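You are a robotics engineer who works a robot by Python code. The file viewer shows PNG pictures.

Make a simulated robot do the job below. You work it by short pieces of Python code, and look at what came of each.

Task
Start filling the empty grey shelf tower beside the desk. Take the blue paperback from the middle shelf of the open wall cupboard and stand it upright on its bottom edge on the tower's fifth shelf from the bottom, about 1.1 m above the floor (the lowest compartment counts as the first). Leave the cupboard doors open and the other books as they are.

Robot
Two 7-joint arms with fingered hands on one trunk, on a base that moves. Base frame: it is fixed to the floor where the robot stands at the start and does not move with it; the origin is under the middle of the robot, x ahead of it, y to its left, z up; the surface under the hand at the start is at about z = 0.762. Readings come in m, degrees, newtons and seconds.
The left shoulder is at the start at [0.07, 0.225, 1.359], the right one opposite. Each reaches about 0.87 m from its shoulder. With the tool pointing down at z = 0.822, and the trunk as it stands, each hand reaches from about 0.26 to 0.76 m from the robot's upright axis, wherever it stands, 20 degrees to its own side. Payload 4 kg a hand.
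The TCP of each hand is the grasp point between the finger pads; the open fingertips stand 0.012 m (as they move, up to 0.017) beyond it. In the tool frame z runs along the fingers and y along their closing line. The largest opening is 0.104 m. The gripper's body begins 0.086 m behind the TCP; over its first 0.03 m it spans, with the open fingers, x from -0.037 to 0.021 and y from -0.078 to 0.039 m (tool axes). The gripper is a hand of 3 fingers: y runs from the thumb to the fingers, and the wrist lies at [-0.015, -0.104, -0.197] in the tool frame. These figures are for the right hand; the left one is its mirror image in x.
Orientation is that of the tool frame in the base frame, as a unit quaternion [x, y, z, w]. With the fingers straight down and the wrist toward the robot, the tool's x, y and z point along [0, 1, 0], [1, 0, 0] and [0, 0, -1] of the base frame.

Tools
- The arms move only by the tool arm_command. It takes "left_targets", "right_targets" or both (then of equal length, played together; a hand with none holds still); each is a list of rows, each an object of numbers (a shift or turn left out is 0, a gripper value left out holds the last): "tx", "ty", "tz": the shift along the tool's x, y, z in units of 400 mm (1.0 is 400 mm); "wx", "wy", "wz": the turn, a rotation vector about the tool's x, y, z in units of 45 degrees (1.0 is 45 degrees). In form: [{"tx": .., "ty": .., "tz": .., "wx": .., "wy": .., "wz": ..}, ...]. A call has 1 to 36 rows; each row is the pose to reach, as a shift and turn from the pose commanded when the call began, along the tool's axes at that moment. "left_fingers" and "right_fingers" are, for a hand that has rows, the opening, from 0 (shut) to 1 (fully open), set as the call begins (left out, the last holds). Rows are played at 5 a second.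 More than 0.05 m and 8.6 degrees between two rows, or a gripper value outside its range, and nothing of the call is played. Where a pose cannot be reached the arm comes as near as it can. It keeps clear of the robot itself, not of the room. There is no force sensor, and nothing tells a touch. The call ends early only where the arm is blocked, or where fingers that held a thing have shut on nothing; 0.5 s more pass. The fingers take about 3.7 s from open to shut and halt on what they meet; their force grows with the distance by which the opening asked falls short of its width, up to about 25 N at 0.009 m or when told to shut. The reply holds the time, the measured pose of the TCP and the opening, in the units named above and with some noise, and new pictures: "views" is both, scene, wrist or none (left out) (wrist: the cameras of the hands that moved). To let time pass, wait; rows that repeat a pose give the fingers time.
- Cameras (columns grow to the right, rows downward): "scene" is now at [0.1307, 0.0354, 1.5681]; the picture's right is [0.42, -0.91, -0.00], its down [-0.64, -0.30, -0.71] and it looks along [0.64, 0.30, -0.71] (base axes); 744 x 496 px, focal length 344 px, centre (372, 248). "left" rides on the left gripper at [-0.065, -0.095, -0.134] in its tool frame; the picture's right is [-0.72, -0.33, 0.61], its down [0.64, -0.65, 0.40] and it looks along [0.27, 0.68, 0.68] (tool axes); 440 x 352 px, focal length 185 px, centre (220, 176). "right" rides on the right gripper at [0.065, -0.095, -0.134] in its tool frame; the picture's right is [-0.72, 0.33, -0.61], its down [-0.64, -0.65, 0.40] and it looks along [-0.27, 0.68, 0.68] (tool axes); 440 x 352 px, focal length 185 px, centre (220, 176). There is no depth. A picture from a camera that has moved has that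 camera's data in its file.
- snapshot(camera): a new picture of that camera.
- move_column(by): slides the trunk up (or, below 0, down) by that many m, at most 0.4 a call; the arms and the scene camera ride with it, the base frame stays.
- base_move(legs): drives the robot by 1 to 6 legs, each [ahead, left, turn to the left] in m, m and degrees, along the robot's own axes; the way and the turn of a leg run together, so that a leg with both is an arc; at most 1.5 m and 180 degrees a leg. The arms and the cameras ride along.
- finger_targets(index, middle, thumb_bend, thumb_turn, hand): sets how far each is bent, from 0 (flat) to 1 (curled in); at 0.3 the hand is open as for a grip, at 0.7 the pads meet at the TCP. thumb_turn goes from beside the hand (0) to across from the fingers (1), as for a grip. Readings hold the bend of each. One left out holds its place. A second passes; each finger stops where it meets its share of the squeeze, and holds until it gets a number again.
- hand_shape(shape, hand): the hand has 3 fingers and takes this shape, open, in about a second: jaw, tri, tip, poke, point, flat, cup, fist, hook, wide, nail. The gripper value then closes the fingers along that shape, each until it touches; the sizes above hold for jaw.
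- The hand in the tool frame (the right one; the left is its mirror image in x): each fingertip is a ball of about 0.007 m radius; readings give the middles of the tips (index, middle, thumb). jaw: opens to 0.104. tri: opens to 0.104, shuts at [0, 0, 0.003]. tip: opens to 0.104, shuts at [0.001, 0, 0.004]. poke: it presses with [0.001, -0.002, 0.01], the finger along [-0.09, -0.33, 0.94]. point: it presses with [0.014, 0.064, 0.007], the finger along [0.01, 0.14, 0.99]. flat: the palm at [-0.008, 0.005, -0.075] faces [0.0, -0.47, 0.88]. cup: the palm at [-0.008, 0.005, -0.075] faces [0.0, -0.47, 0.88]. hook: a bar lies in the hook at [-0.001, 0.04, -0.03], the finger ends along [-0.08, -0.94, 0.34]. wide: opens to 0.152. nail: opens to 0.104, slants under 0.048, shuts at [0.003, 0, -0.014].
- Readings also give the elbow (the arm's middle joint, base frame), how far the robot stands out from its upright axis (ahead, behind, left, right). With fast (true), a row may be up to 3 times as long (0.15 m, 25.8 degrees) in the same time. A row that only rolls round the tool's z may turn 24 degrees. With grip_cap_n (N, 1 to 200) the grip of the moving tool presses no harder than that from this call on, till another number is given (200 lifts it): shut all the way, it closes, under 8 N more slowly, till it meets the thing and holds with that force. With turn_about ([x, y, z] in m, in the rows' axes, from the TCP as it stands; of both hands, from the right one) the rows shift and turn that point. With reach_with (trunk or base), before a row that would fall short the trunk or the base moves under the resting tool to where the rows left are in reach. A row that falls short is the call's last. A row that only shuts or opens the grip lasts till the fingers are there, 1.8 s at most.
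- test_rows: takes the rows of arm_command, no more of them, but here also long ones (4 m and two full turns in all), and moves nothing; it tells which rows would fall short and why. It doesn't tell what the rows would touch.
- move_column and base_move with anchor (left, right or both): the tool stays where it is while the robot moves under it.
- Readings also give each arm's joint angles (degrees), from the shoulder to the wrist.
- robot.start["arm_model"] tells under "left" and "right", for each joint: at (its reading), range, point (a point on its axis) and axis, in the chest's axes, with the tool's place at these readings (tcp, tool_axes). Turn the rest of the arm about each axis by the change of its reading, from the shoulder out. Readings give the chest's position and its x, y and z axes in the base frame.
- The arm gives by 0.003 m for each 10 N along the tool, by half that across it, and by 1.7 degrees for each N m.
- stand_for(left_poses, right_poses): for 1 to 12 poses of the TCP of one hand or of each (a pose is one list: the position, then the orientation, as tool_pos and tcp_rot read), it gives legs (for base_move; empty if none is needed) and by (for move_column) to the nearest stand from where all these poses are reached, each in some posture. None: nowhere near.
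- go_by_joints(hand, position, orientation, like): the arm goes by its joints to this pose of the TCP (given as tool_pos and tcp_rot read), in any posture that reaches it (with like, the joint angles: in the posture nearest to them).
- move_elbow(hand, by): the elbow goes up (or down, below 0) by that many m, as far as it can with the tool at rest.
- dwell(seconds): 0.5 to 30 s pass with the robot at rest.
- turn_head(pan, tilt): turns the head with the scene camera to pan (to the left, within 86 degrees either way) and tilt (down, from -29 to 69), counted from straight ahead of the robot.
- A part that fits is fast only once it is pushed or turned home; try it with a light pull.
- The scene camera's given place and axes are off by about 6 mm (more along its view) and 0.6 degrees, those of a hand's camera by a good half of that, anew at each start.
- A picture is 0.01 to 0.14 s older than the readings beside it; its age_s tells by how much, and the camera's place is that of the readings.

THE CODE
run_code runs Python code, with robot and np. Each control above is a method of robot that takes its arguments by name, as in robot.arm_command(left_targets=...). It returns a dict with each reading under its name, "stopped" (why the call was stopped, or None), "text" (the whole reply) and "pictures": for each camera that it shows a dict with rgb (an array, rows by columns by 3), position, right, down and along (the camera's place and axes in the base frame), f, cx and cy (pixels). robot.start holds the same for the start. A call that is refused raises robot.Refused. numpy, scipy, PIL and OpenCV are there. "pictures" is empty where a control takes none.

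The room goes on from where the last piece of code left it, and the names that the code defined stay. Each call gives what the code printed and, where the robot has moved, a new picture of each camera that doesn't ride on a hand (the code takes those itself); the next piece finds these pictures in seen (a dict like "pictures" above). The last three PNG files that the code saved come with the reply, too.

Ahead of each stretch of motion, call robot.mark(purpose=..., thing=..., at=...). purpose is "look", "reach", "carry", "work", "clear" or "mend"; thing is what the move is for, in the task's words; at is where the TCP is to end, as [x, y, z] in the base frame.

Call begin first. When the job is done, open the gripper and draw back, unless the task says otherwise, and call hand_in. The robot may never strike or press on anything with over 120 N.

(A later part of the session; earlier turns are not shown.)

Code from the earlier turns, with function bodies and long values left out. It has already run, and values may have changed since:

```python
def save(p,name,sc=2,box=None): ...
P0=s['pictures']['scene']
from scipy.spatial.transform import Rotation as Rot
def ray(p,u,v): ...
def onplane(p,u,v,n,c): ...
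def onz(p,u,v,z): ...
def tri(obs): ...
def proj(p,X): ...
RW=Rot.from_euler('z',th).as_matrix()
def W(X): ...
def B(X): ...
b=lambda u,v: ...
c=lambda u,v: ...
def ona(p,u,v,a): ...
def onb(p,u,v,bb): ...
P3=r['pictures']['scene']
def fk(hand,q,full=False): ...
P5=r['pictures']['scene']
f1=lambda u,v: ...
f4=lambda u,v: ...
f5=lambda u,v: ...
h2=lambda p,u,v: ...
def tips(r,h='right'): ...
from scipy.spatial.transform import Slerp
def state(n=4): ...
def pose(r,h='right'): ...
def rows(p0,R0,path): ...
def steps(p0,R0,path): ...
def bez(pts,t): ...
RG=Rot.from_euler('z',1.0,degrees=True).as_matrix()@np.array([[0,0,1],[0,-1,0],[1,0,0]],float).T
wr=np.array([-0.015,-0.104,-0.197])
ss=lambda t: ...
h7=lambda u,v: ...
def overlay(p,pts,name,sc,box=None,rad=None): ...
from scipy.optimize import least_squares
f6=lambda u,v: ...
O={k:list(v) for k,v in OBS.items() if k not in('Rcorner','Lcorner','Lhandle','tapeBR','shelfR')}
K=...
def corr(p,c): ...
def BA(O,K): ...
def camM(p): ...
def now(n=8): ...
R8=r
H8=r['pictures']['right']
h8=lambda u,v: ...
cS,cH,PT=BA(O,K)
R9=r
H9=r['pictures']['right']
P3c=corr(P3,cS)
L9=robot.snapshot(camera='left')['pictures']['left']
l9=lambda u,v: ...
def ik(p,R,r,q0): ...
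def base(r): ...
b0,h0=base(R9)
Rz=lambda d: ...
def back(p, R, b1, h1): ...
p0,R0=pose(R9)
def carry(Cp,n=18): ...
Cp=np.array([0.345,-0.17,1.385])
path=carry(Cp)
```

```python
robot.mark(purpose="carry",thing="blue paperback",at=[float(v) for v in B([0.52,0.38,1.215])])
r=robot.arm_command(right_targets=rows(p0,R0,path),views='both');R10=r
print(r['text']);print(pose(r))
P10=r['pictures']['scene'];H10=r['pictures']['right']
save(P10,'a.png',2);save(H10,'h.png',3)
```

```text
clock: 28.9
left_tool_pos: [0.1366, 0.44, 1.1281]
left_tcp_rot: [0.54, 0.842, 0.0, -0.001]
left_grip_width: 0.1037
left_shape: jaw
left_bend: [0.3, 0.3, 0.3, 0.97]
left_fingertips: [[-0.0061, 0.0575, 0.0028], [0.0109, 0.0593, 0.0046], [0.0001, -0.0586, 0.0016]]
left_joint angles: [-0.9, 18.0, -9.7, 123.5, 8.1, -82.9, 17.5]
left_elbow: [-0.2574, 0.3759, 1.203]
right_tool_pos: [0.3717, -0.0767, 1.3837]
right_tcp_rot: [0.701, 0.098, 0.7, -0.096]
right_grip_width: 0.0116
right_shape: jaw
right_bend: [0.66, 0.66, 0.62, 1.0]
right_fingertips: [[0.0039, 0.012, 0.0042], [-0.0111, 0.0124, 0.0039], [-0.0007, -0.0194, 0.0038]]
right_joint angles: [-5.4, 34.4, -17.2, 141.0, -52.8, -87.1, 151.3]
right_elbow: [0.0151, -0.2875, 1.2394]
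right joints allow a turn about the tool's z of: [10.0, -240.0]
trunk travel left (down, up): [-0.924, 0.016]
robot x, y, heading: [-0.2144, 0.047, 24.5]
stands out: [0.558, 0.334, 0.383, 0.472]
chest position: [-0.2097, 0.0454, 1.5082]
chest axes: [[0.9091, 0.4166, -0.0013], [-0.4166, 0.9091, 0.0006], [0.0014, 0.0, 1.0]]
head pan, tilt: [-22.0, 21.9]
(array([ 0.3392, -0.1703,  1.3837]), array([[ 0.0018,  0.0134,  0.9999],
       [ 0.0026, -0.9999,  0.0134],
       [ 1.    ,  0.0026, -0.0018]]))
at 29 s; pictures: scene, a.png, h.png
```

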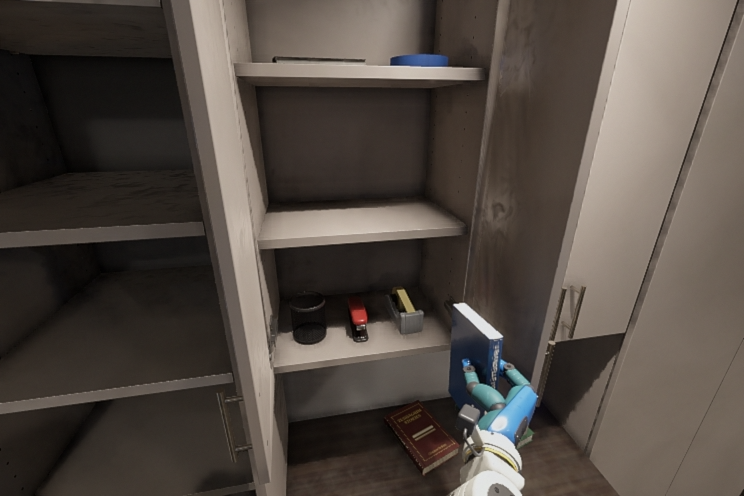

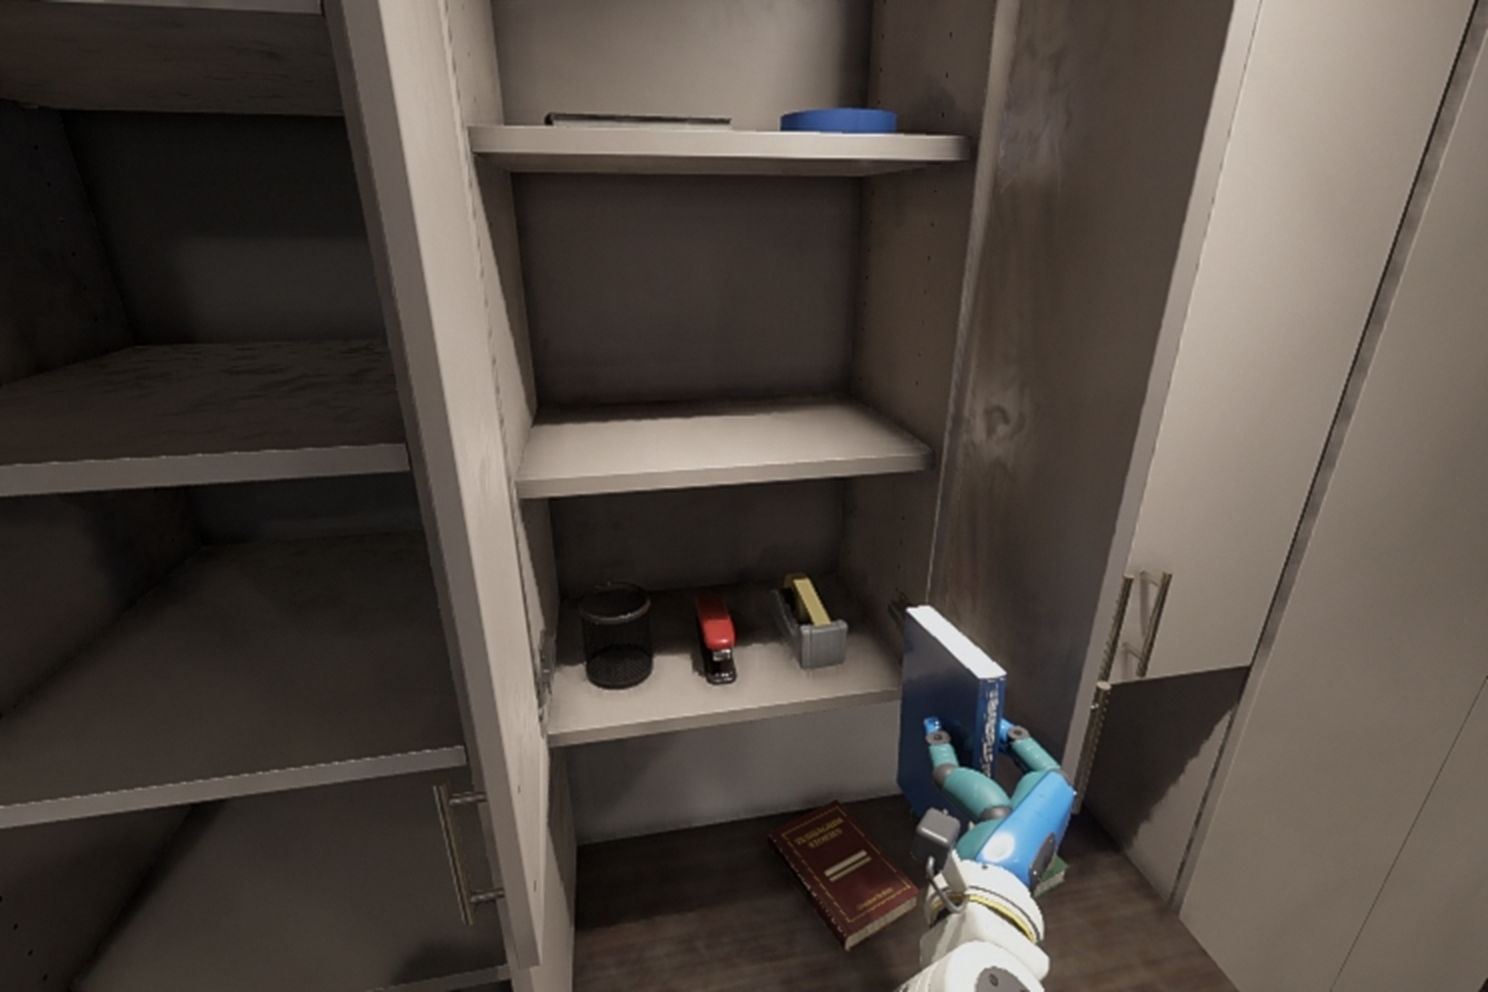

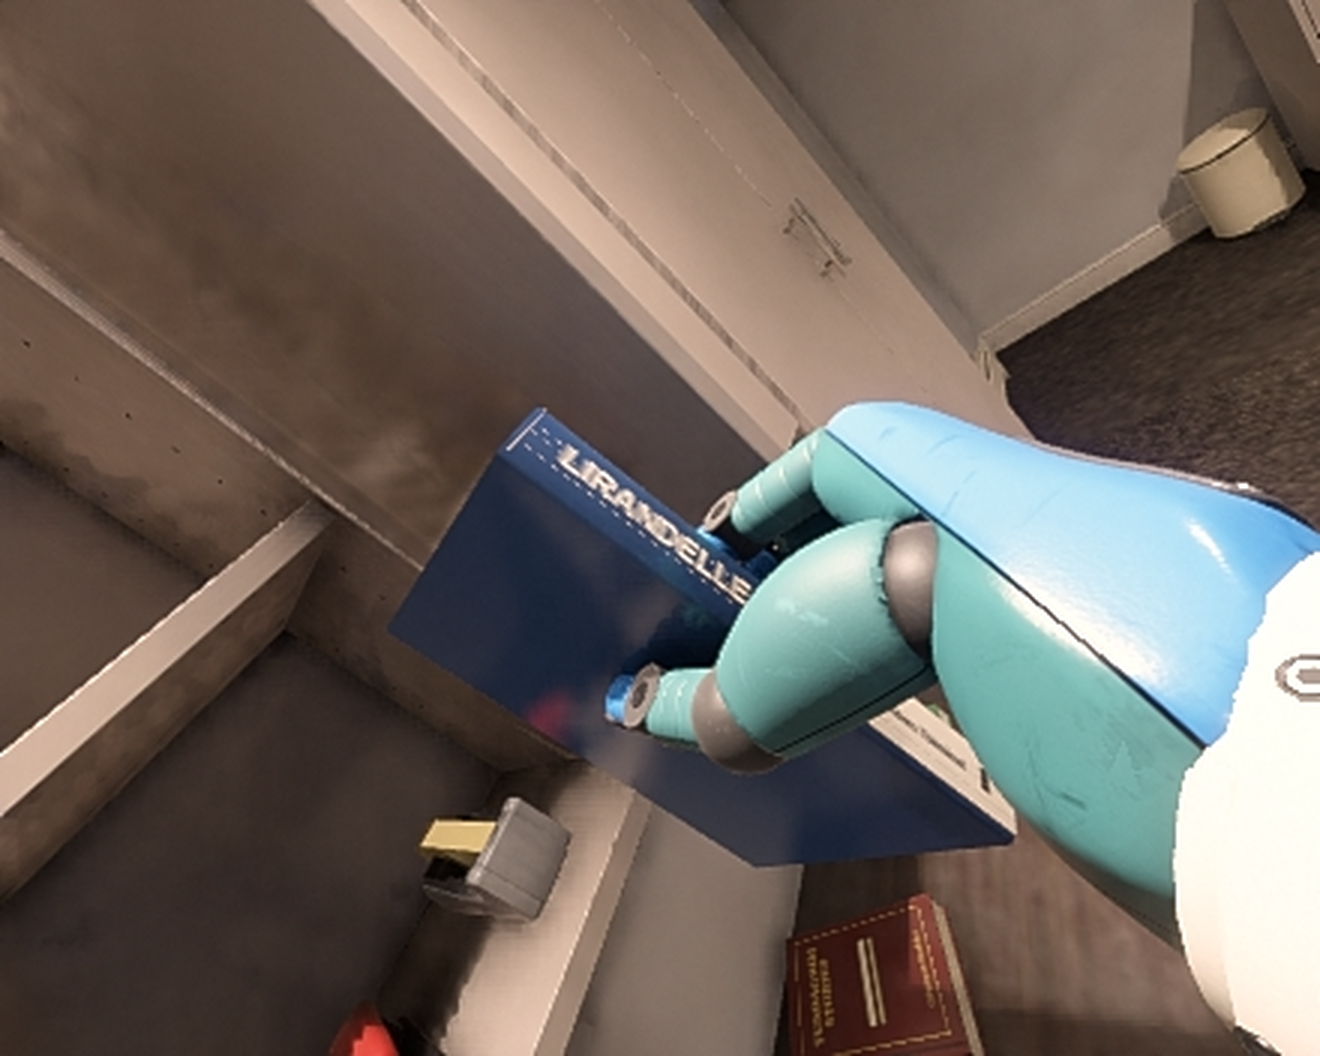

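```python
cS,cH,PT=BA(O,K)
Hh=0.1763;Dd=0.1075;Tt=0.0213
# book frame: x depth (spine at -), y left, z up, origin centre
CN=dict(TL=[-Dd/2,Tt/2,Hh/2],TR=[-Dd/2,-Tt/2,Hh/2],BL=[-Dd/2,Tt/2,-Hh/2],BR=[-Dd/2,-Tt/2,-Hh/2],farT=[Dd/2,Tt/2,Hh/2],farB=[Dd/2,Tt/2,-Hh/2],farTR=[Dd/2,-Tt/2,Hh/2],farBR=[Dd/2,-Tt/2,-Hh/2])
def fitbook(obs,c0):
    def f(x):
        R=Rot.from_rotvec(x[3:]).as_matrix()
        return np.concatenate([proj(corr(p,cS if p['f']>300 else cH),B(x[:3]+R@CN[n]))-[u,v] for n,(p,u,v) in obs])
    so=least_squares(f,np.r_[c0,0,0,0],x_scale=0.01)
    R=Rot.from_rotvec(so.x[3:]).as_matrix()
    print('centre',so.x[:3],'roll,pitch,yaw',Rot.from_matrix(R).as_euler('xyz',degrees=True),'rms',np.sqrt(np.mean(so.fun**2)).round(2),'bottom z',[round((so.x[:3]+R@CN[n])[2],4) for n in('BL','BR','farB','farBR')])
    return so.x[:3],R
def hobs(p,**k): return [(n,(p,u/3,v/3)) for n,(u,v) in k.items()]
fitbook(hobs(H8,TL=(525,432),TR=(570,383),farT=(387,595),farB=(734,842),BL=(987,824)),pose(R8)[0])
fitbook(hobs(H9,TL=(514,447),TR=(563,395),farT=(374,612),farB=(735,860),BL=(992,839)),pose(R9)[0])
cb,Rb=fitbook(hobs(H10,TL=(497,456),TR=(541,405),farT=(388,631),farB=(757,867),BL=(1014,843)),pose(R10)[0])
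overlay(corr(P10,cS),[B(cb+Rb@v) for v in CN.values()],'a.png',7,(430,290,550,440))
```

```text
cost 30.34955054964497 123 scene [-0.0035  0.0004 -0.0011 -0.0025  0.002  -0.0007] hand [-0.0038 -0.0017 -0.0015  0.0046 -0.0003  0.003 ]
TL [ 0.6221 -0.17    1.7074] [0.002  0.0012 0.0008]
TR [ 0.6212 -0.1913  1.7074] [0.0019 0.0012 0.0008]
WL [ 0.626  -0.173   1.5945] [0.0035 0.0014 0.001 ]
WR [ 0.6219 -0.1915  1.5948] [0.0037 0.0016 0.001 ]
BL [ 0.6205 -0.1713  1.5313] [0.0019 0.0011 0.0011]
BR [ 0.6216 -0.1911  1.5308] [0.004  0.0017 0.0013]
logo [ 0.624  -0.1821  1.5441] [0.0038 0.0016 0.0012]
farT [ 0.7312 -0.1689  1.7075] [0.0032 0.0014 0.0009]
farB [ 0.7286 -0.1681  1.531 ] [0.0026 0.0012 0.0012]
hole1 [ 0.6315 -0.2535  1.556 ] [0.0043 0.0022 0.0012]
hole2 [ 0.6342 -0.2548  1.5879] [0.0042 0.0022 0.0011]
hole5 [ 0.6304 -0.253   1.684 ] [0.0019 0.0014 0.0008]
shelfL [0.578  0.1645 1.5295] [0.0037 0.0012 0.0014]
Rdot [ 0.3451 -0.2563  1.2763] [0.0026 0.0025 0.0035]
tapeTL [ 0.7177 -0.1481  1.3111] [0.0052 0.0015 0.0027]
hole6 [ 0.6302 -0.253   1.7161] [0.002  0.0015 0.0008]
hole4 [ 0.63  -0.253  1.652] [0.0019 0.0014 0.0009]
hole7 [ 0.6295 -0.2519  1.7476] [0.0023 0.0022 0.001 ]
hole8 [ 0.6305 -0.2535  1.7801] [0.0023 0.0022 0.0012]
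centre [ 0.6752 -0.1799  1.6193] roll,pitch,yaw [-0.4918  0.0284  1.3586] rms 0.49 bottom z [np.float64(1.5311), np.float64(1.5312), np.float64(1.531), np.float64(1.5312)]
centre [ 0.6748 -0.1777  1.6195] roll,pitch,yaw [-0.9058  0.1128  2.6155] rms 0.7 bottom z [np.float64(1.5313), np.float64(1.5317), np.float64(1.5311), np.float64(1.5315)]
centre [ 0.3501 -0.1671  1.3653] roll,pitch,yaw [-0.2922  4.868   2.1559] rms 0.33 bottom z [np.float64(1.282), np.float64(1.2821), np.float64(1.2729), np.float64(1.273)]
at 29 s; pictures: a.png
```

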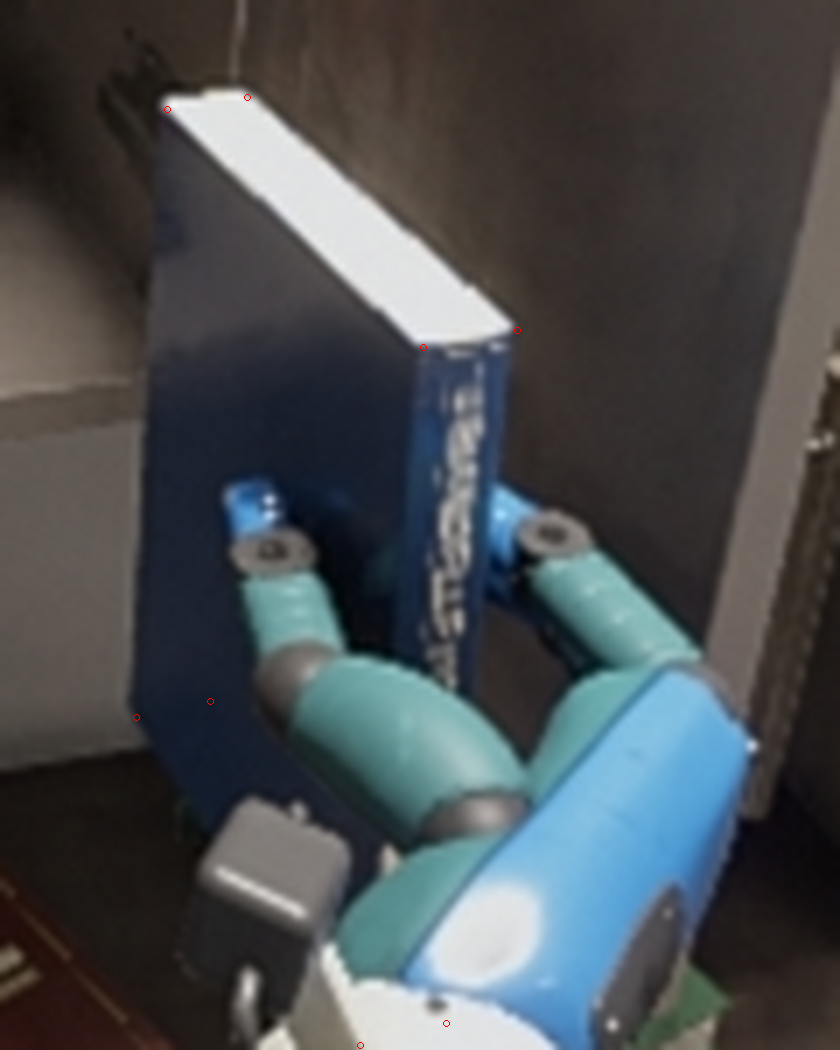

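```python
save(P3,'a.png',8,(0,390,130,496))
for z in (0.42,0.46,0.6):
    print(z,[W(onz(P3c,u/2,v/2,z)) for u,v in [(0,827),(40,827),(62,850),(50,890),(0,932)]])
for z in (0.13,0.18,0.23):
    print('bar',z,[W(onz(P3c,u/2,v/2,z)) for u,v in [(128,902),(116,990),(36,930)]])
print('wheel',[Rz(-h0)@(W(onz(*l9(u,v),z))-b0) for u,v,z in [(1160,945,0.08),(1265,925,0.2),(1230,1050,0.08)]])
```

```text
0.42 [array([-0.8747,  1.3472,  0.42  ]), array([-0.8063,  1.3182,  0.42  ]), array([-0.7508,  1.2455,  0.42  ]), array([-0.7409,  1.1629,  0.42  ]), array([-0.7873,  1.1084,  0.42  ])]
0.46 [array([-0.8419,  1.3037,  0.46  ]), array([-0.7759,  1.2757,  0.46  ]), array([-0.7222,  1.2055,  0.46  ]), array([-0.7127,  1.1257,  0.46  ]), array([-0.7576,  1.073 ,  0.46  ])]
0.6 [array([-0.7272,  1.1515,  0.6   ]), array([-0.6694,  1.1269,  0.6   ]), array([-0.6224,  1.0654,  0.6   ]), array([-0.614 ,  0.9954,  0.6   ]), array([-0.6533,  0.9493,  0.6   ])]
bar 0.13 [array([-0.7841,  1.3367,  0.13  ]), array([-0.752 ,  1.1442,  0.13  ]), array([-0.9379,  1.341 ,  0.13  ])]
bar 0.18 [array([-0.7544,  1.2934,  0.18  ]), array([-0.7234,  1.1075,  0.18  ]), array([-0.9029,  1.2977,  0.18  ])]
bar 0.23 [array([-0.7247,  1.2502,  0.23  ]), array([-0.6948,  1.0709,  0.23  ]), array([-0.8679,  1.2543,  0.23  ])]
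wheel [array([0.3089, 0.2257, 0.08  ]), array([0.2966, 0.1099, 0.2   ]), array([0.2007, 0.2396, 0.08  ])]
at 29 s; pictures: a.png
```

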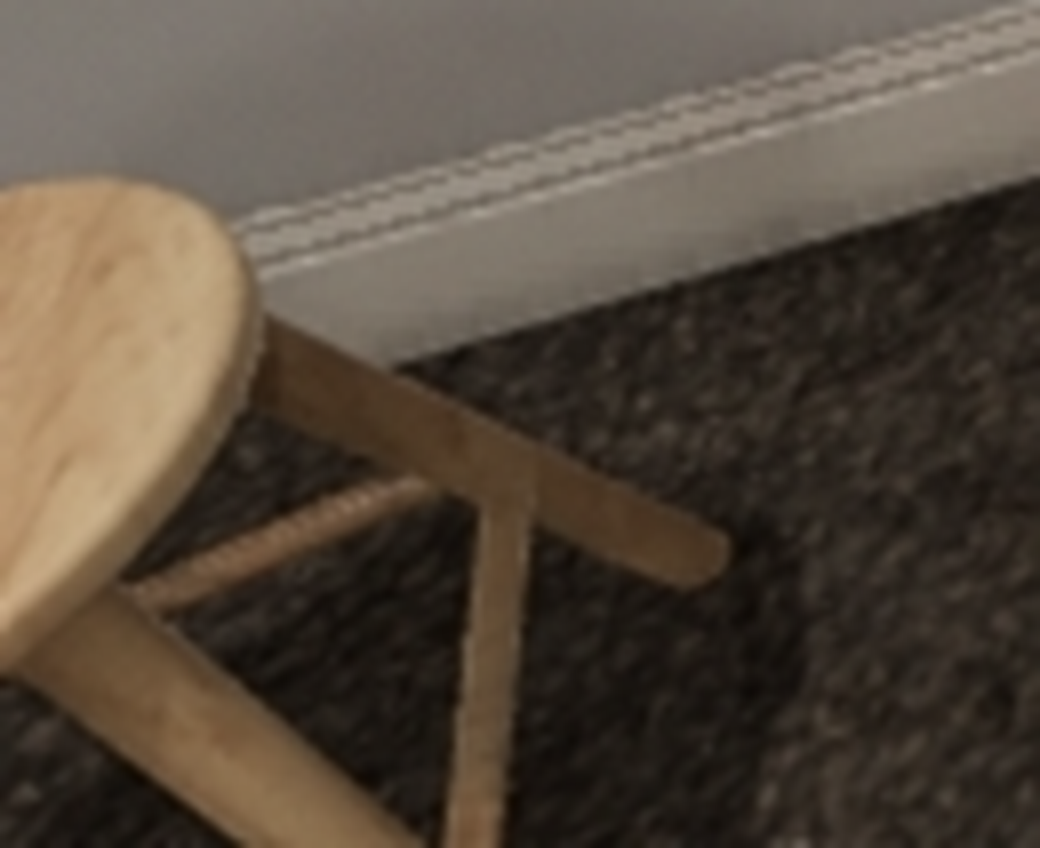

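```python
robot.mark(purpose="carry",thing="blue paperback",at=[float(v) for v in B([0.52,0.37,1.215])])
l1=Rz(-h0)@[-0.125,0.22,0];l2=Rz(-h0)@[0.0,0.31,0]
r=robot.base_move(legs=[[float(l1[0]),float(l1[1]),0],[float(l2[0]),float(l2[1]),0]]);R11=r
print(r['text']);print(base(r),pose(r),W(r['left_tool_pos']))
P11=r['pictures']['scene'];H11=robot.snapshot(camera='right')['pictures']['right']
save(P11,'a.png',2)
pp=pose(r)[0]
if r['stopped'] is None and pp[1]>0.32 and pp[0]<0.25 and W(r['left_tool_pos'])[0]<0.16:
    r=robot.move_column(by=round(float(1.243-pp[2]),3));R12=r
    print(r['stopped'],pose(r),r['right_grip_width'])
    P12=robot.snapshot(camera='scene')['pictures']['scene'];H12=robot.snapshot(camera='right')['pictures']['right']
    save(P12,'b.png',2);save(H12,'h.png',3)
```

```text
clock: 33.1
left_tool_pos: [-0.1257, 0.9225, 1.1277]
left_tcp_rot: [0.538, 0.843, -0.002, -0.001]
left_grip_width: 0.1037
left_shape: jaw
left_bend: [0.3, 0.3, 0.3, 0.97]
left_fingertips: [[-0.0061, 0.0575, 0.0028], [0.0109, 0.0593, 0.0046], [0.0001, -0.0586, 0.0016]]
left_joint angles: [-0.9, 18.0, -9.6, 123.5, 8.1, -82.9, 17.5]
left_elbow: [-0.5194, 0.8522, 1.2007]
right_tool_pos: [0.1125, 0.4063, 1.3863]
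right_tcp_rot: [0.701, 0.1, 0.7, -0.097]
right_grip_width: 0.0107
right_shape: jaw
right_bend: [0.65, 0.66, 0.62, 1.0]
right_fingertips: [[0.0028, 0.0129, 0.005], [-0.0115, 0.0118, 0.0043], [0.0006, -0.0178, 0.0039]]
right_joint angles: [-5.3, 34.4, -17.1, 141.0, -52.7, -87.2, 151.1]
right_elbow: [-0.2454, 0.1891, 1.2376]
trunk travel left (down, up): [-0.924, 0.016]
robot x, y, heading: [-0.472, 0.5213, 24.8]
stands out: [0.559, 0.332, 0.386, 0.47]
chest position: [-0.471, 0.527, 1.508]
chest axes: [[0.9079, 0.4191, -0.0019], [-0.4191, 0.9079, -0.0014], [0.0011, 0.002, 1.0]]
head pan, tilt: [-22.0, 21.9]
(array([-0.321 ,  0.6257,  0.    ]), 9.8) (array([0.2138, 0.3633, 1.3863]), array([[ 0.0019,  0.0176,  0.9998],
       [ 0.004 , -0.9998,  0.0176],
       [ 1.    ,  0.004 , -0.002 ]])) [0.1173 0.9236 1.1277]
None (array([0.2122, 0.3608, 1.2431]), array([[ 0.0016,  0.0176,  0.9998],
       [ 0.0012, -0.9998,  0.0176],
       [ 1.    ,  0.0012, -0.0016]])) 0.0117
at 35 s; pictures: scene, a.png, b.png, h.png
```

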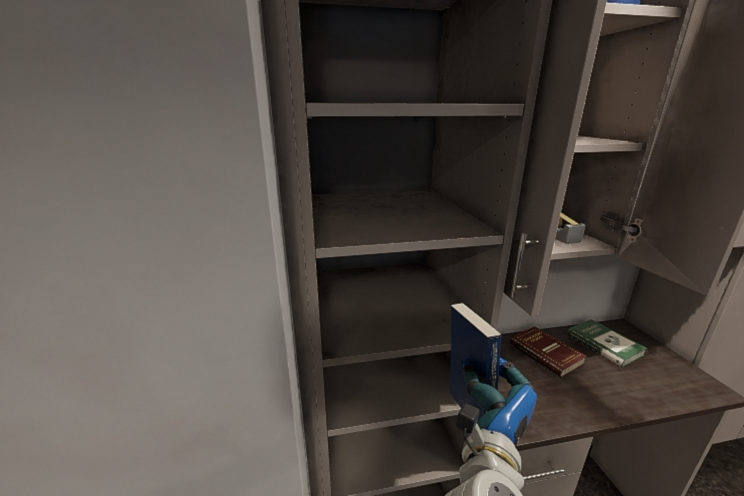

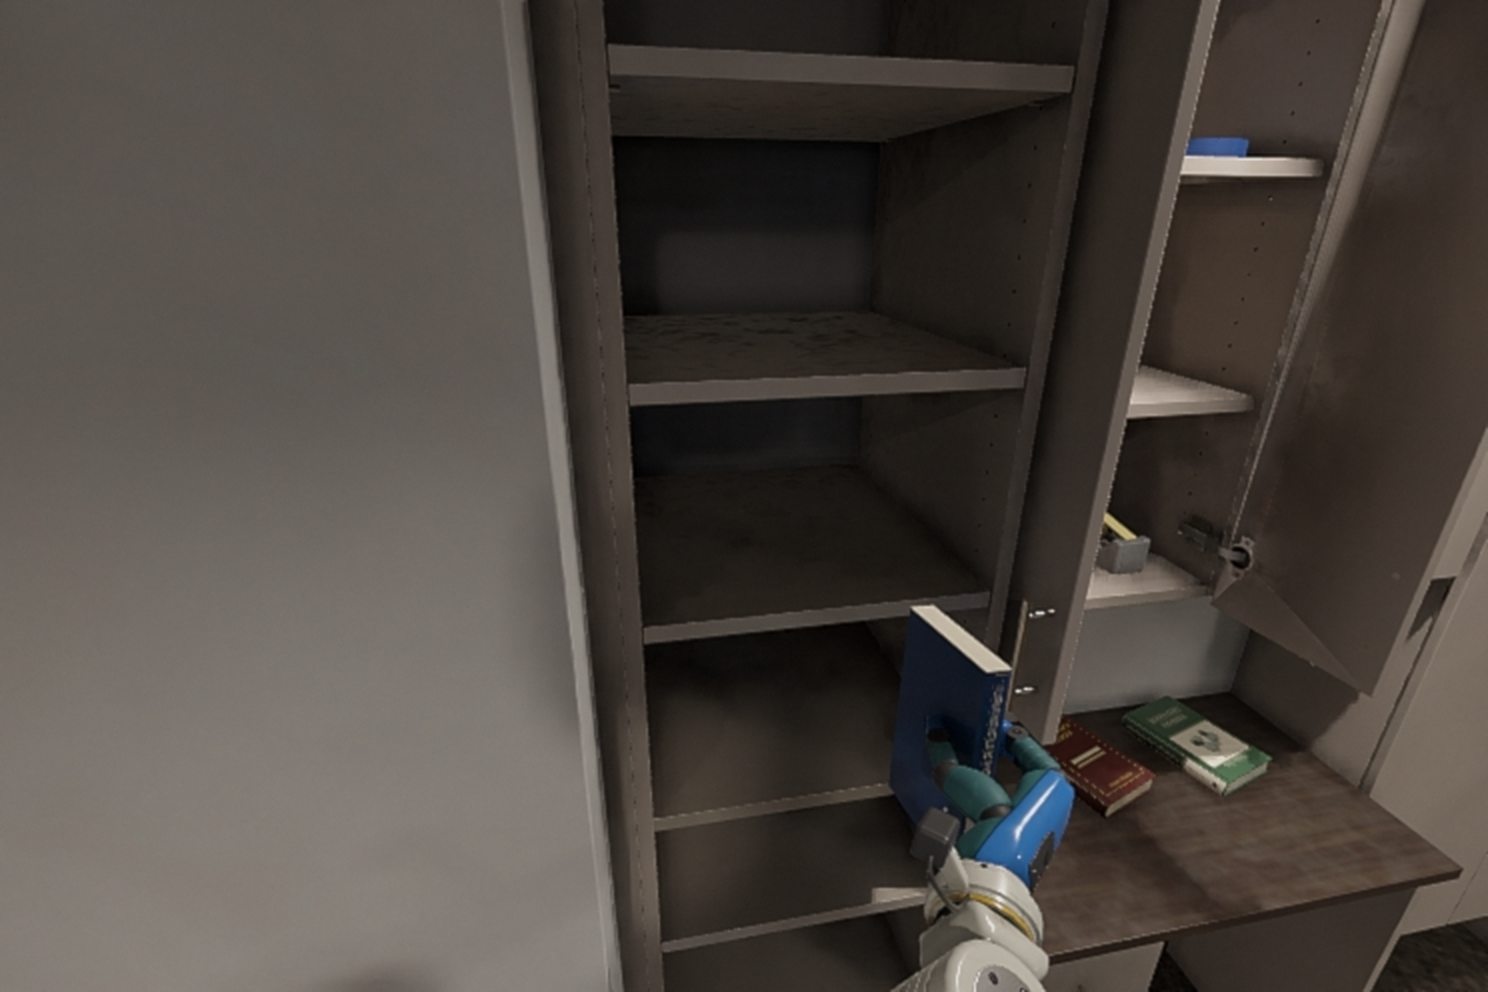

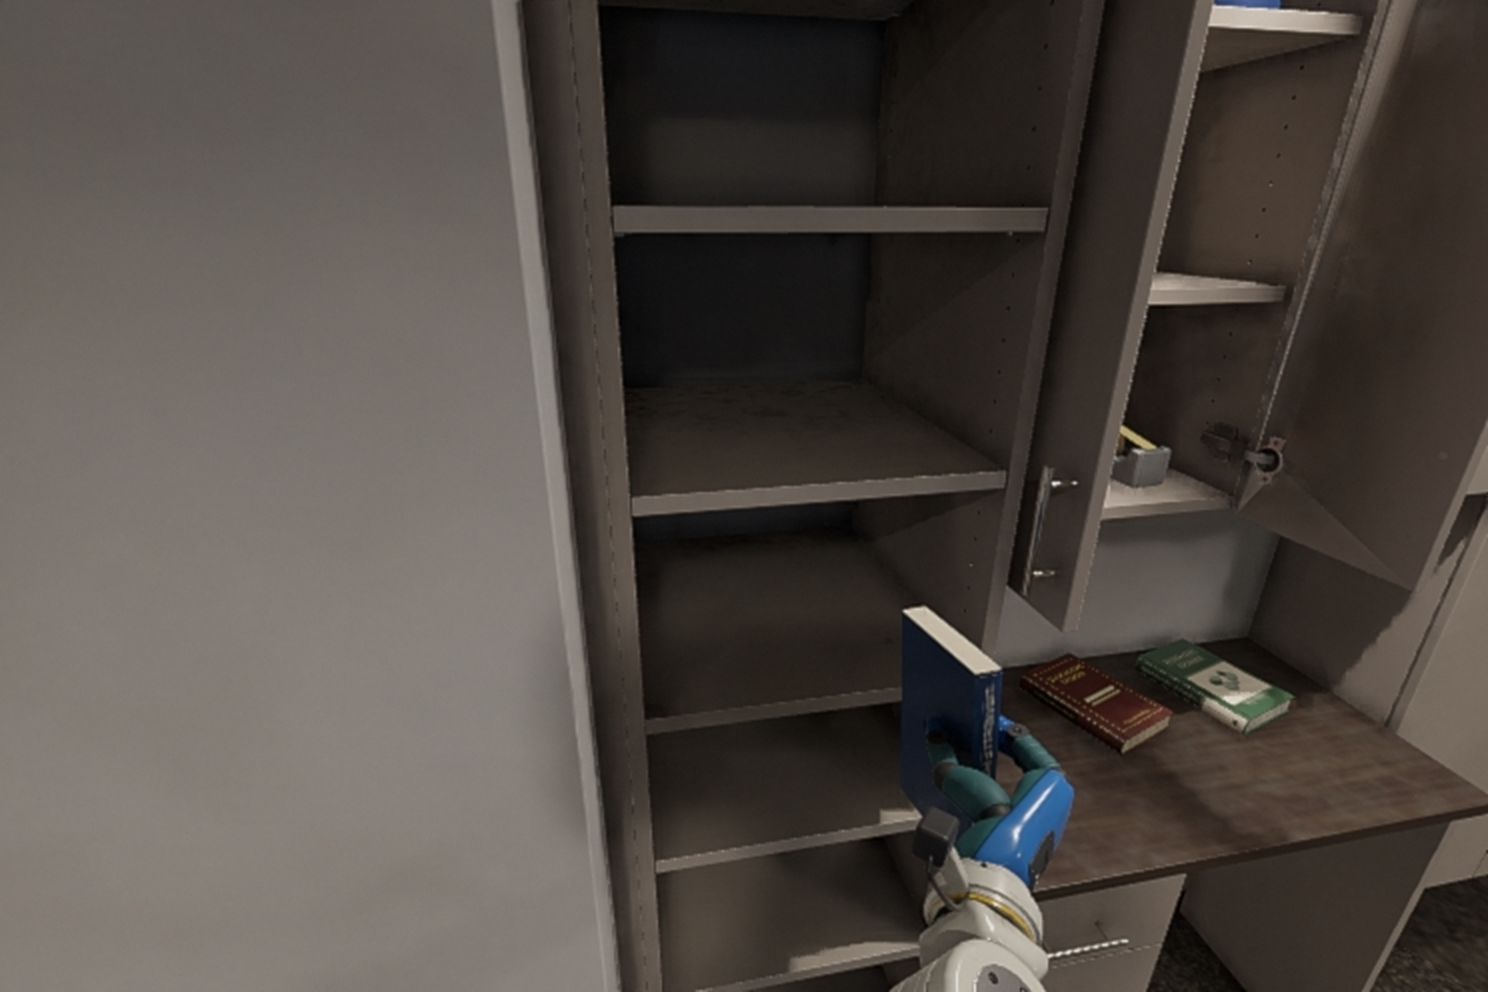

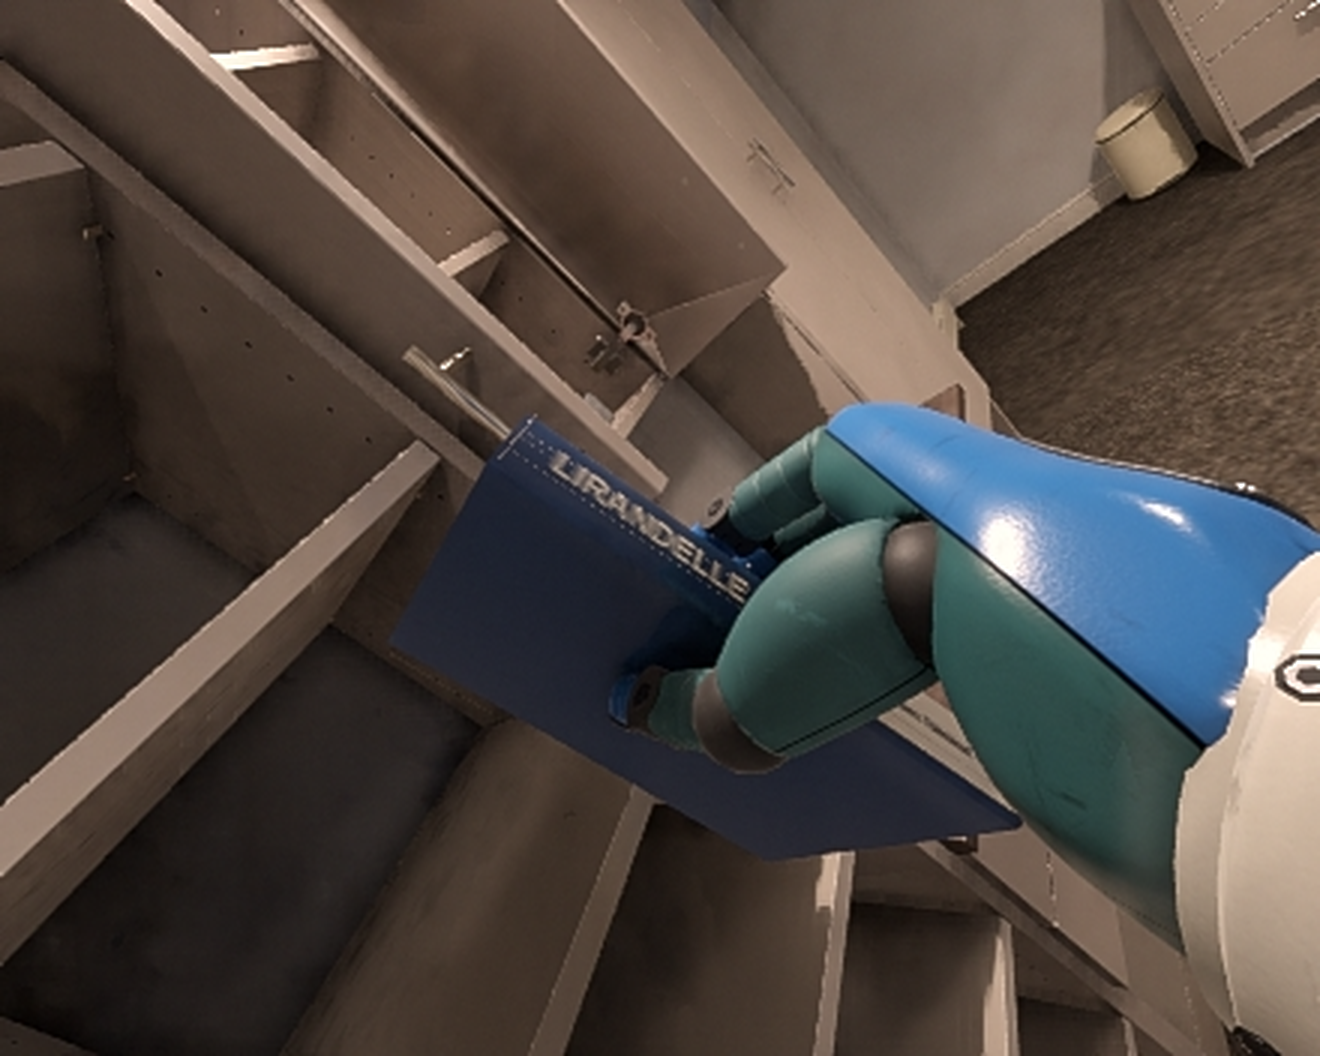

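```python
cb,Rb=fitbook(hobs(H12,TL=(486,461),TR=(535,413),farT=(389,643),farB=(765,861),BL=(1022,826)),pose(R12)[0])
def enh(p,name,sc,box,g=0.6):
    q=dict(p);q['rgb']=(255*(np.asarray(p['rgb'])/255.)**g);save(q,name,sc,box)
enh(P11,'a.png',6,(305,175,525,335));enh(P12,'b.png',6,(305,225,525,385));enh(H12,'h.png',6,(110,130,360,310))
```

```text
centre [0.223  0.3643 1.2233] roll,pitch,yaw [-2.0043  6.4712  2.915 ] rms 0.67 bottom z [np.float64(1.1415), np.float64(1.1422), np.float64(1.1293), np.float64(1.1301)]
at 35 s; pictures: a.png, b.png, h.png
```

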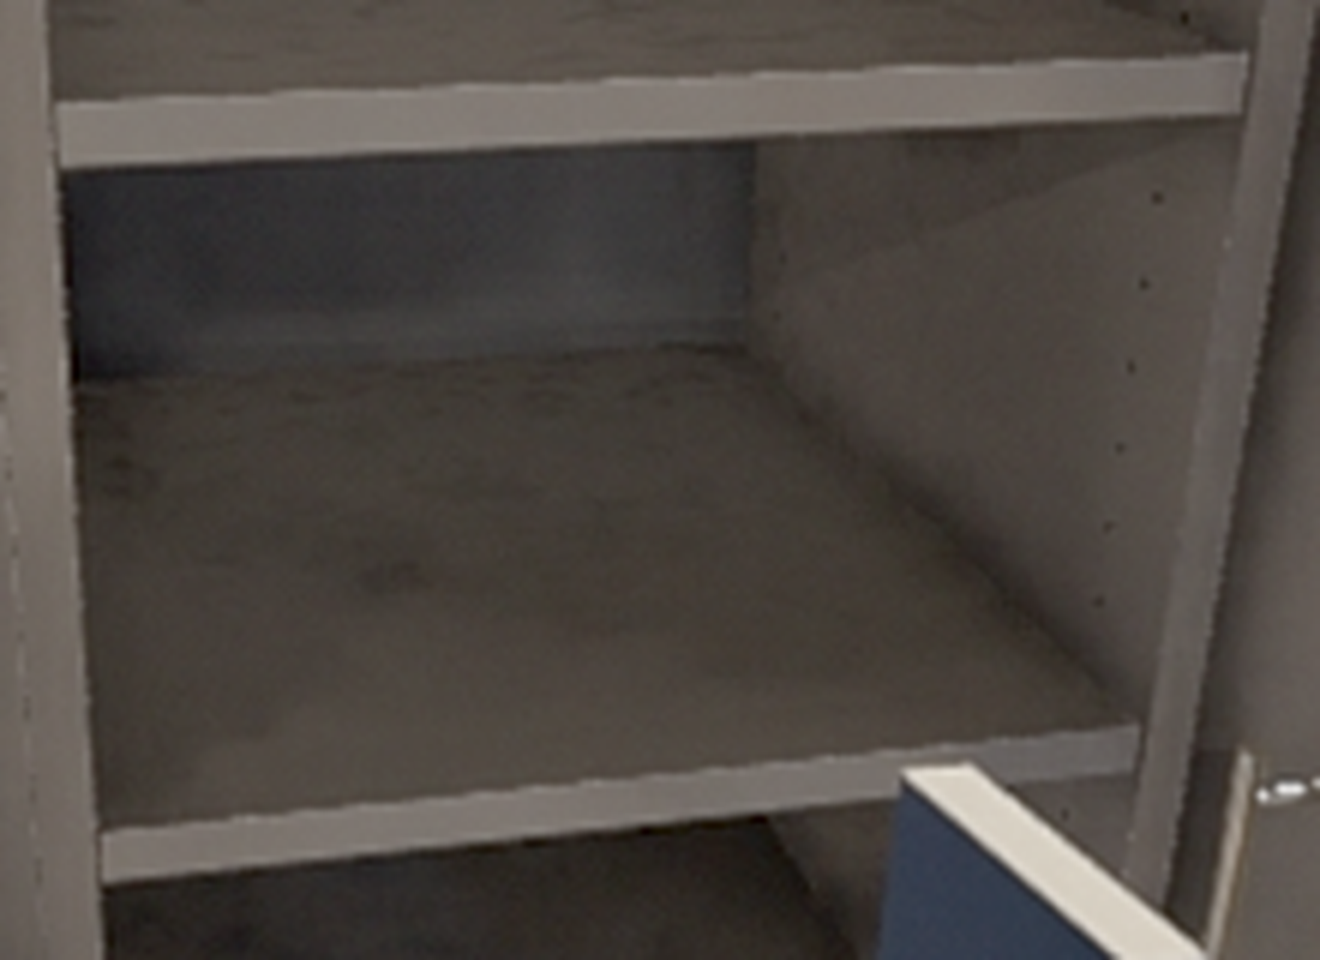

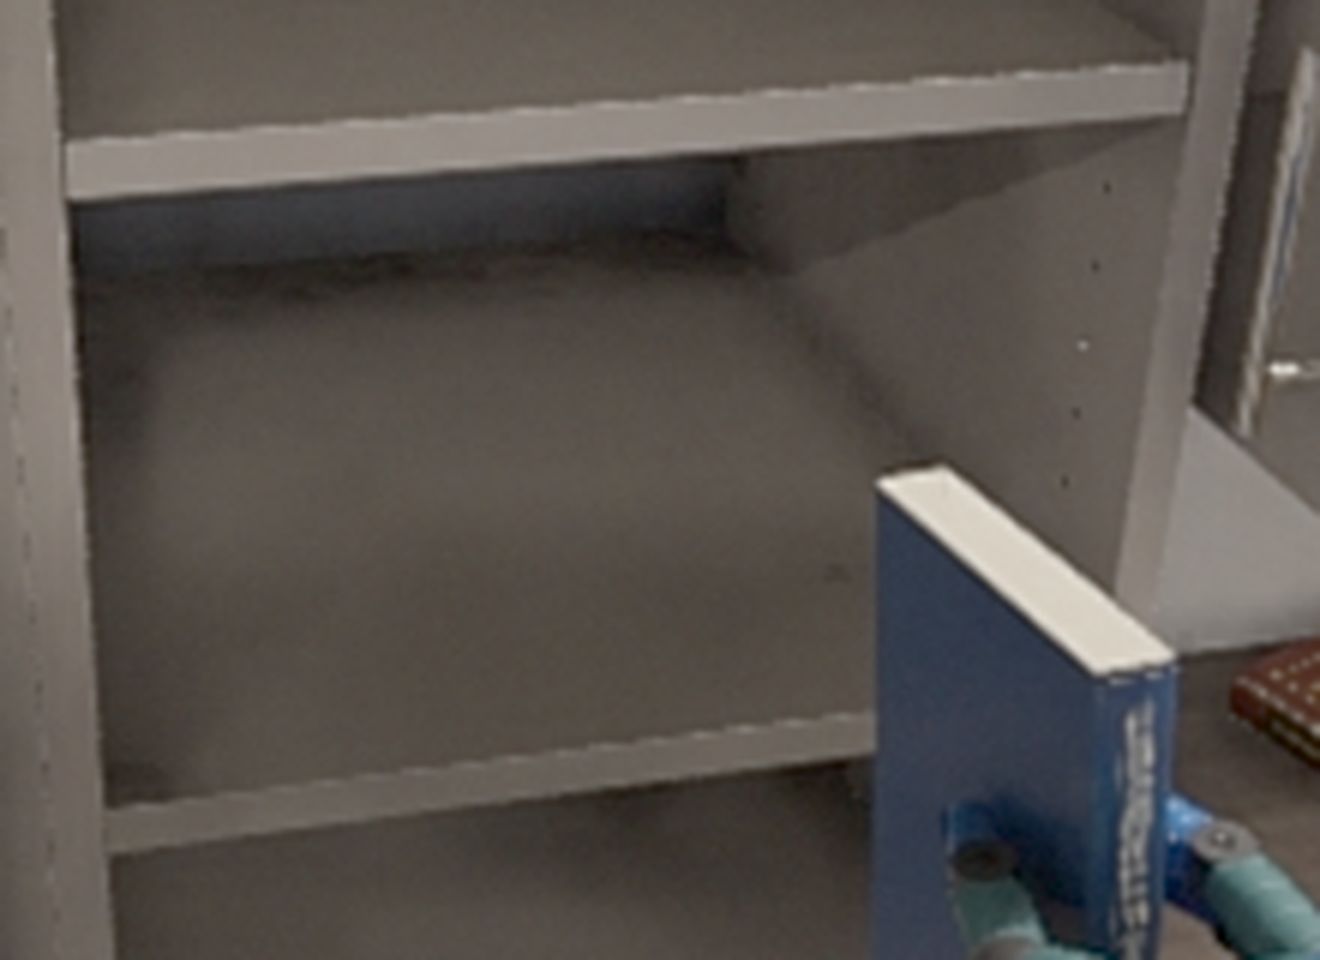

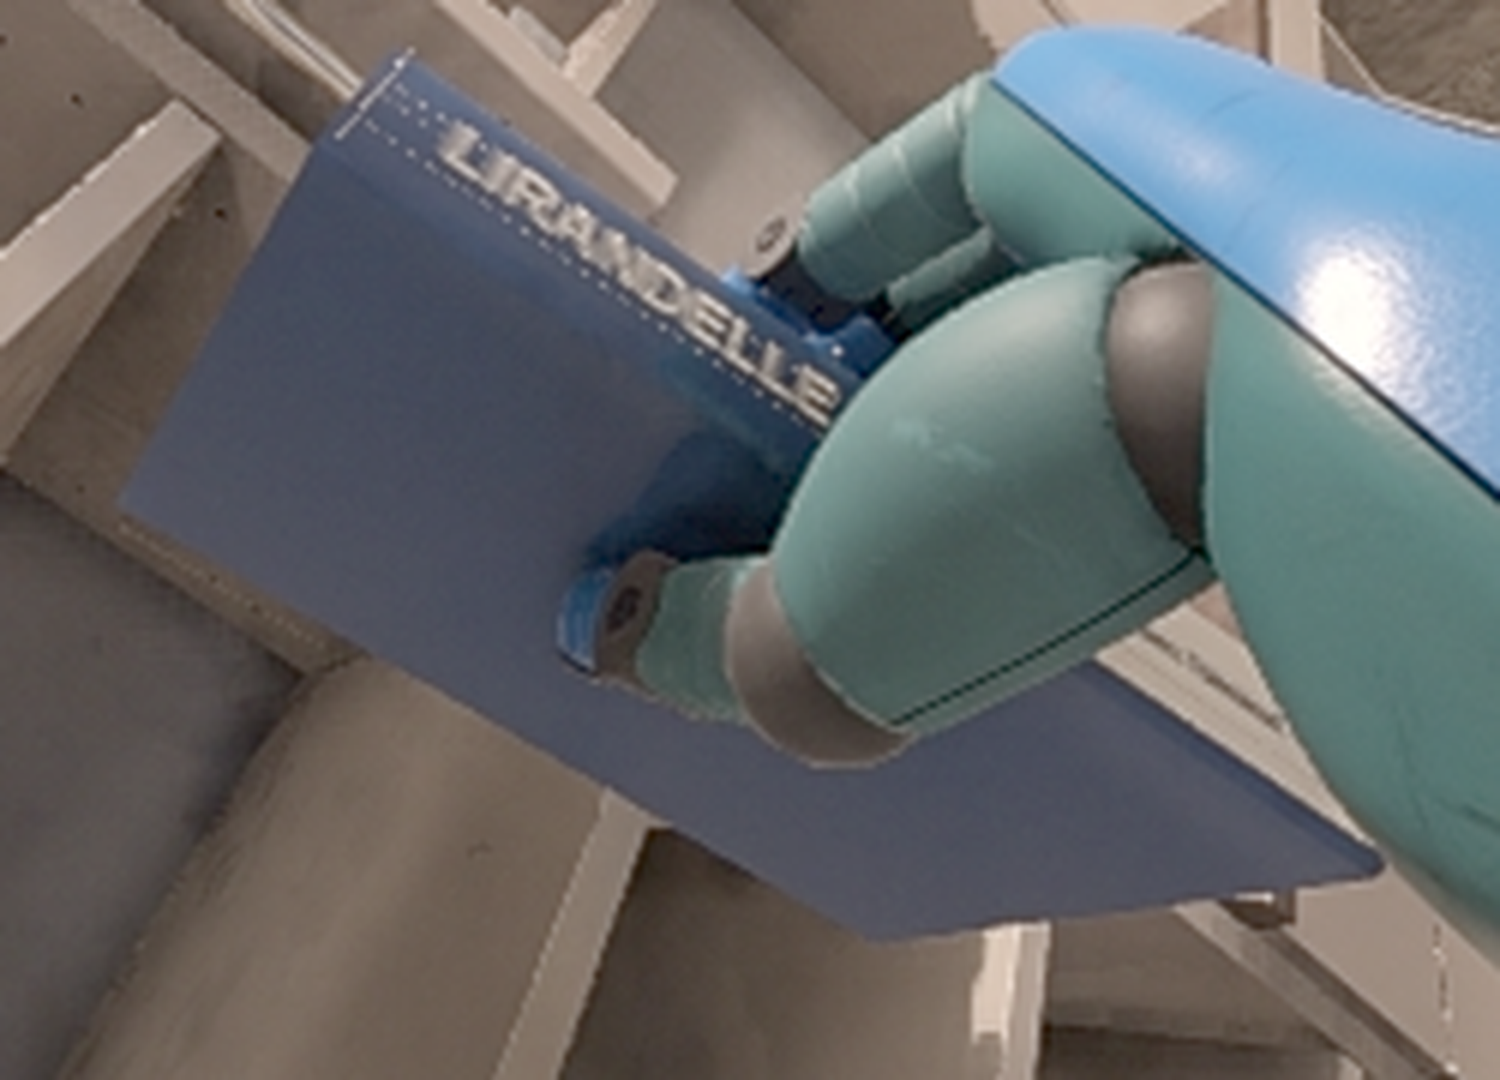

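```python
g11=lambda u,v:(P11,305+u/6,175+v/6);g12=lambda u,v:(P12,305+u/6,225+v/6);gh=lambda u,v:(H12,110+u/6,130+v/6)
def cc(o):
    p,u,v=o
    return (corr(p,cS if p['f']>300 else (cH if p is not L9 else np.zeros(6))),u,v)
for n,o in dict(s6R=[g11(1140,724),g12(1187,62),gh(178,100)],s6Rb=[g11(1135,771),g12(1184,113),gh(219,137)],s6L=[g11(101,833),g12(66,143),h2(P3,863,372)],s5L=[h2(P11,653,820),g12(106,812),h2(P0,135,550)],Lc=[h2(P12,1077,629),gh(677,182),h2(P5,518,817)]).items():
    X,e=tri([cc(x) for x in o]);print(n,W(X),e)
def fitedge(obs):
    def f(x):
        out=[]
        for o in obs:
            p,u,v=cc(o)
            a1=proj(p,B([x[0]-0.15*x[2],0.25,x[1]]));a2=proj(p,B([x[0],0.40,x[1]]));d=(a2-a1)/np.linalg.norm(a2-a1)
            e=np.array([u,v])-a1;out.append(d[0]*e[1]-d[1]*e[0])
        return np.r_[out,x[2]/0.01]
    so=least_squares(f,[0.425,1.11,0],x_scale=0.01);print(so.x,so.fun.round(1));return so.x
E5=[g12(106,812),g12(500,761),g12(870,712),h2(P11,653,820),h2(P11,890,784),gh(610,792),gh(495,1078),h2(P0,135,550),h2(P0,490,612),h2(P5,0,921),h2(P5,486,846)]
fitedge(E5);fitedge(E5[:3]+E5[5:7])
fitedge([g12(69,202),g12(1184,113),gh(219,137),(H12,0,877/3),g11(104,885),g11(1135,771)])
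obs=[('TL',gh(315,142)),('TR',gh(411,47)),('farT',gh(118,502)),('farB',gh(872,942)),('BL',gh(1385,874))]
fitbook(obs,cb)
cb,Rb=fitbook(obs+[('farT',g12(875,483)),('farTR',g12(945,464)),('TL',g12(1094,680)),('TR',g12(1177,655))],cb)
```

```text
s6R [0.4205 0.2116 1.3697] [array([0.2, 0.2]), array([ 0.4, -0.1]), array([-0.4,  0.5])]
s6Rb [0.4181 0.2126 1.3516] [array([0.1, 0. ]), array([-0.2, -0. ]), array([ 0.1, -0.1])]
s6L [0.4268 0.5944 1.37  ] [array([0. , 0.3]), array([-0. , -0.1]), array([ 0.1, -0.2])]
s5L [0.4293 0.5961 1.109 ] [array([0.4, 0.1]), array([-0.3,  0.3]), array([-0. , -0.5])]
Lc [0.3318 0.1647 1.226 ] [array([-0.1,  0.7]), array([-0.2, -0.3]), array([ 0.1, -0.7])]
[0.4219 1.1123 0.0192] [ 0.1  0.   0.1  0.4 -0.  -0.5  0.1  0.3 -0.7  0.4 -0.3  1.9]
[0.428  1.1081 0.006 ] [ 0.6 -0.1 -0.5 -0.5  0.4  0.6]
[0.4213 1.3515 0.007 ] [ 0.1 -0.4  0.2 -0.1  0.6 -0.4  0.7]
centre [0.2228 0.3643 1.2232] roll,pitch,yaw [-1.9688  6.392   2.7161] rms 0.53 bottom z [np.float64(1.1413), np.float64(1.142), np.float64(1.1293), np.float64(1.13)]
centre [0.2229 0.3645 1.2233] roll,pitch,yaw [-2.0865  6.3708  2.8161] rms 0.67 bottom z [np.float64(1.1413), np.float64(1.1421), np.float64(1.1294), np.float64(1.1302)]
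at 35 s; pictures: none, as the robot has not moved
```

```python
p0,R0=pose(R12)
def hand_for(c,Rn,cb,Rb,p0,R0):
    D=Rn@Rb.T;return np.array(c)+D@(p0-cb),D@R0
ZS=1.111
cT=np.array([0.528,0.37,ZS+Hh/2+0.011]);RT=Rz(0.8)
sl=Slerp([0,1],Rot.from_matrix([Rb,RT]))
n=15;path=[]
for i in range(1,n+1):
    t=i/n;t=0.3*t+0.7*(3*t*t-2*t**3)
    cpos=bez([cb,[0.33,0.366,1.23],[0.47,0.37,1.238],cT],t)
    path.append(hand_for(cpos,sl(min(1,t*1.8)).as_matrix(),cb,Rb,p0,R0));print(cpos,path[-1][0])
print(steps(p0,R0,path))
pe,Re=path[-1]
print(ik(pe,Re,R12,R12['right_joint angles']))
print(robot.test_rows(right_targets=rows(p0,R0,path+[(pe+[0,0,-0.02],Re),(pe+[-0.2,0,0],Re)]))['text'])
```

```text
[0.2323 0.3646 1.2239] [0.2215 0.3609 1.2436]
[0.2472 0.3649 1.2248] [0.2362 0.3611 1.2444]
[0.2671 0.3652 1.226 ] [0.2558 0.3614 1.2454]
[0.2912 0.3657 1.2272] [0.2796 0.3618 1.2465]
[0.3186 0.3662 1.2284] [0.3067 0.3623 1.2475]
[0.3482 0.3668 1.2294] [0.336  0.3629 1.2482]
[0.3787 0.3675 1.2298] [0.3661 0.3635 1.2484]
[0.4087 0.3681 1.2294] [0.3958 0.3641 1.2478]
[0.4369 0.3687 1.2282] [0.4239 0.3647 1.2465]
[0.4621 0.3692 1.226 ] [0.4491 0.3651 1.2443]
[0.4836 0.3696 1.223 ] [0.4706 0.3655 1.2413]
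[0.5008 0.3698 1.2194] [0.4878 0.3658 1.2378]
[0.5138 0.3699 1.2158] [0.5008 0.3659 1.2341]
[0.5228 0.37   1.2125] [0.5098 0.3659 1.2308]
[0.528  0.37   1.2101] [0.515  0.366  1.2285]
(np.float64(0.03014677777875533), np.float64(1.1380483119960807))
(array([ 38.,  27., -17.,  71., -54., -65., 175.]), array([0.0292, 0.3481, 1.1613]), np.float64(0.3967367670037791))
every row is in reach
right fingertips at the last pose, as now bent (base frame): [[0.216, 0.425, 1.235], [0.218, 0.424, 1.217], [0.209, 0.454, 1.227]]
at 35 s; pictures: scene
```

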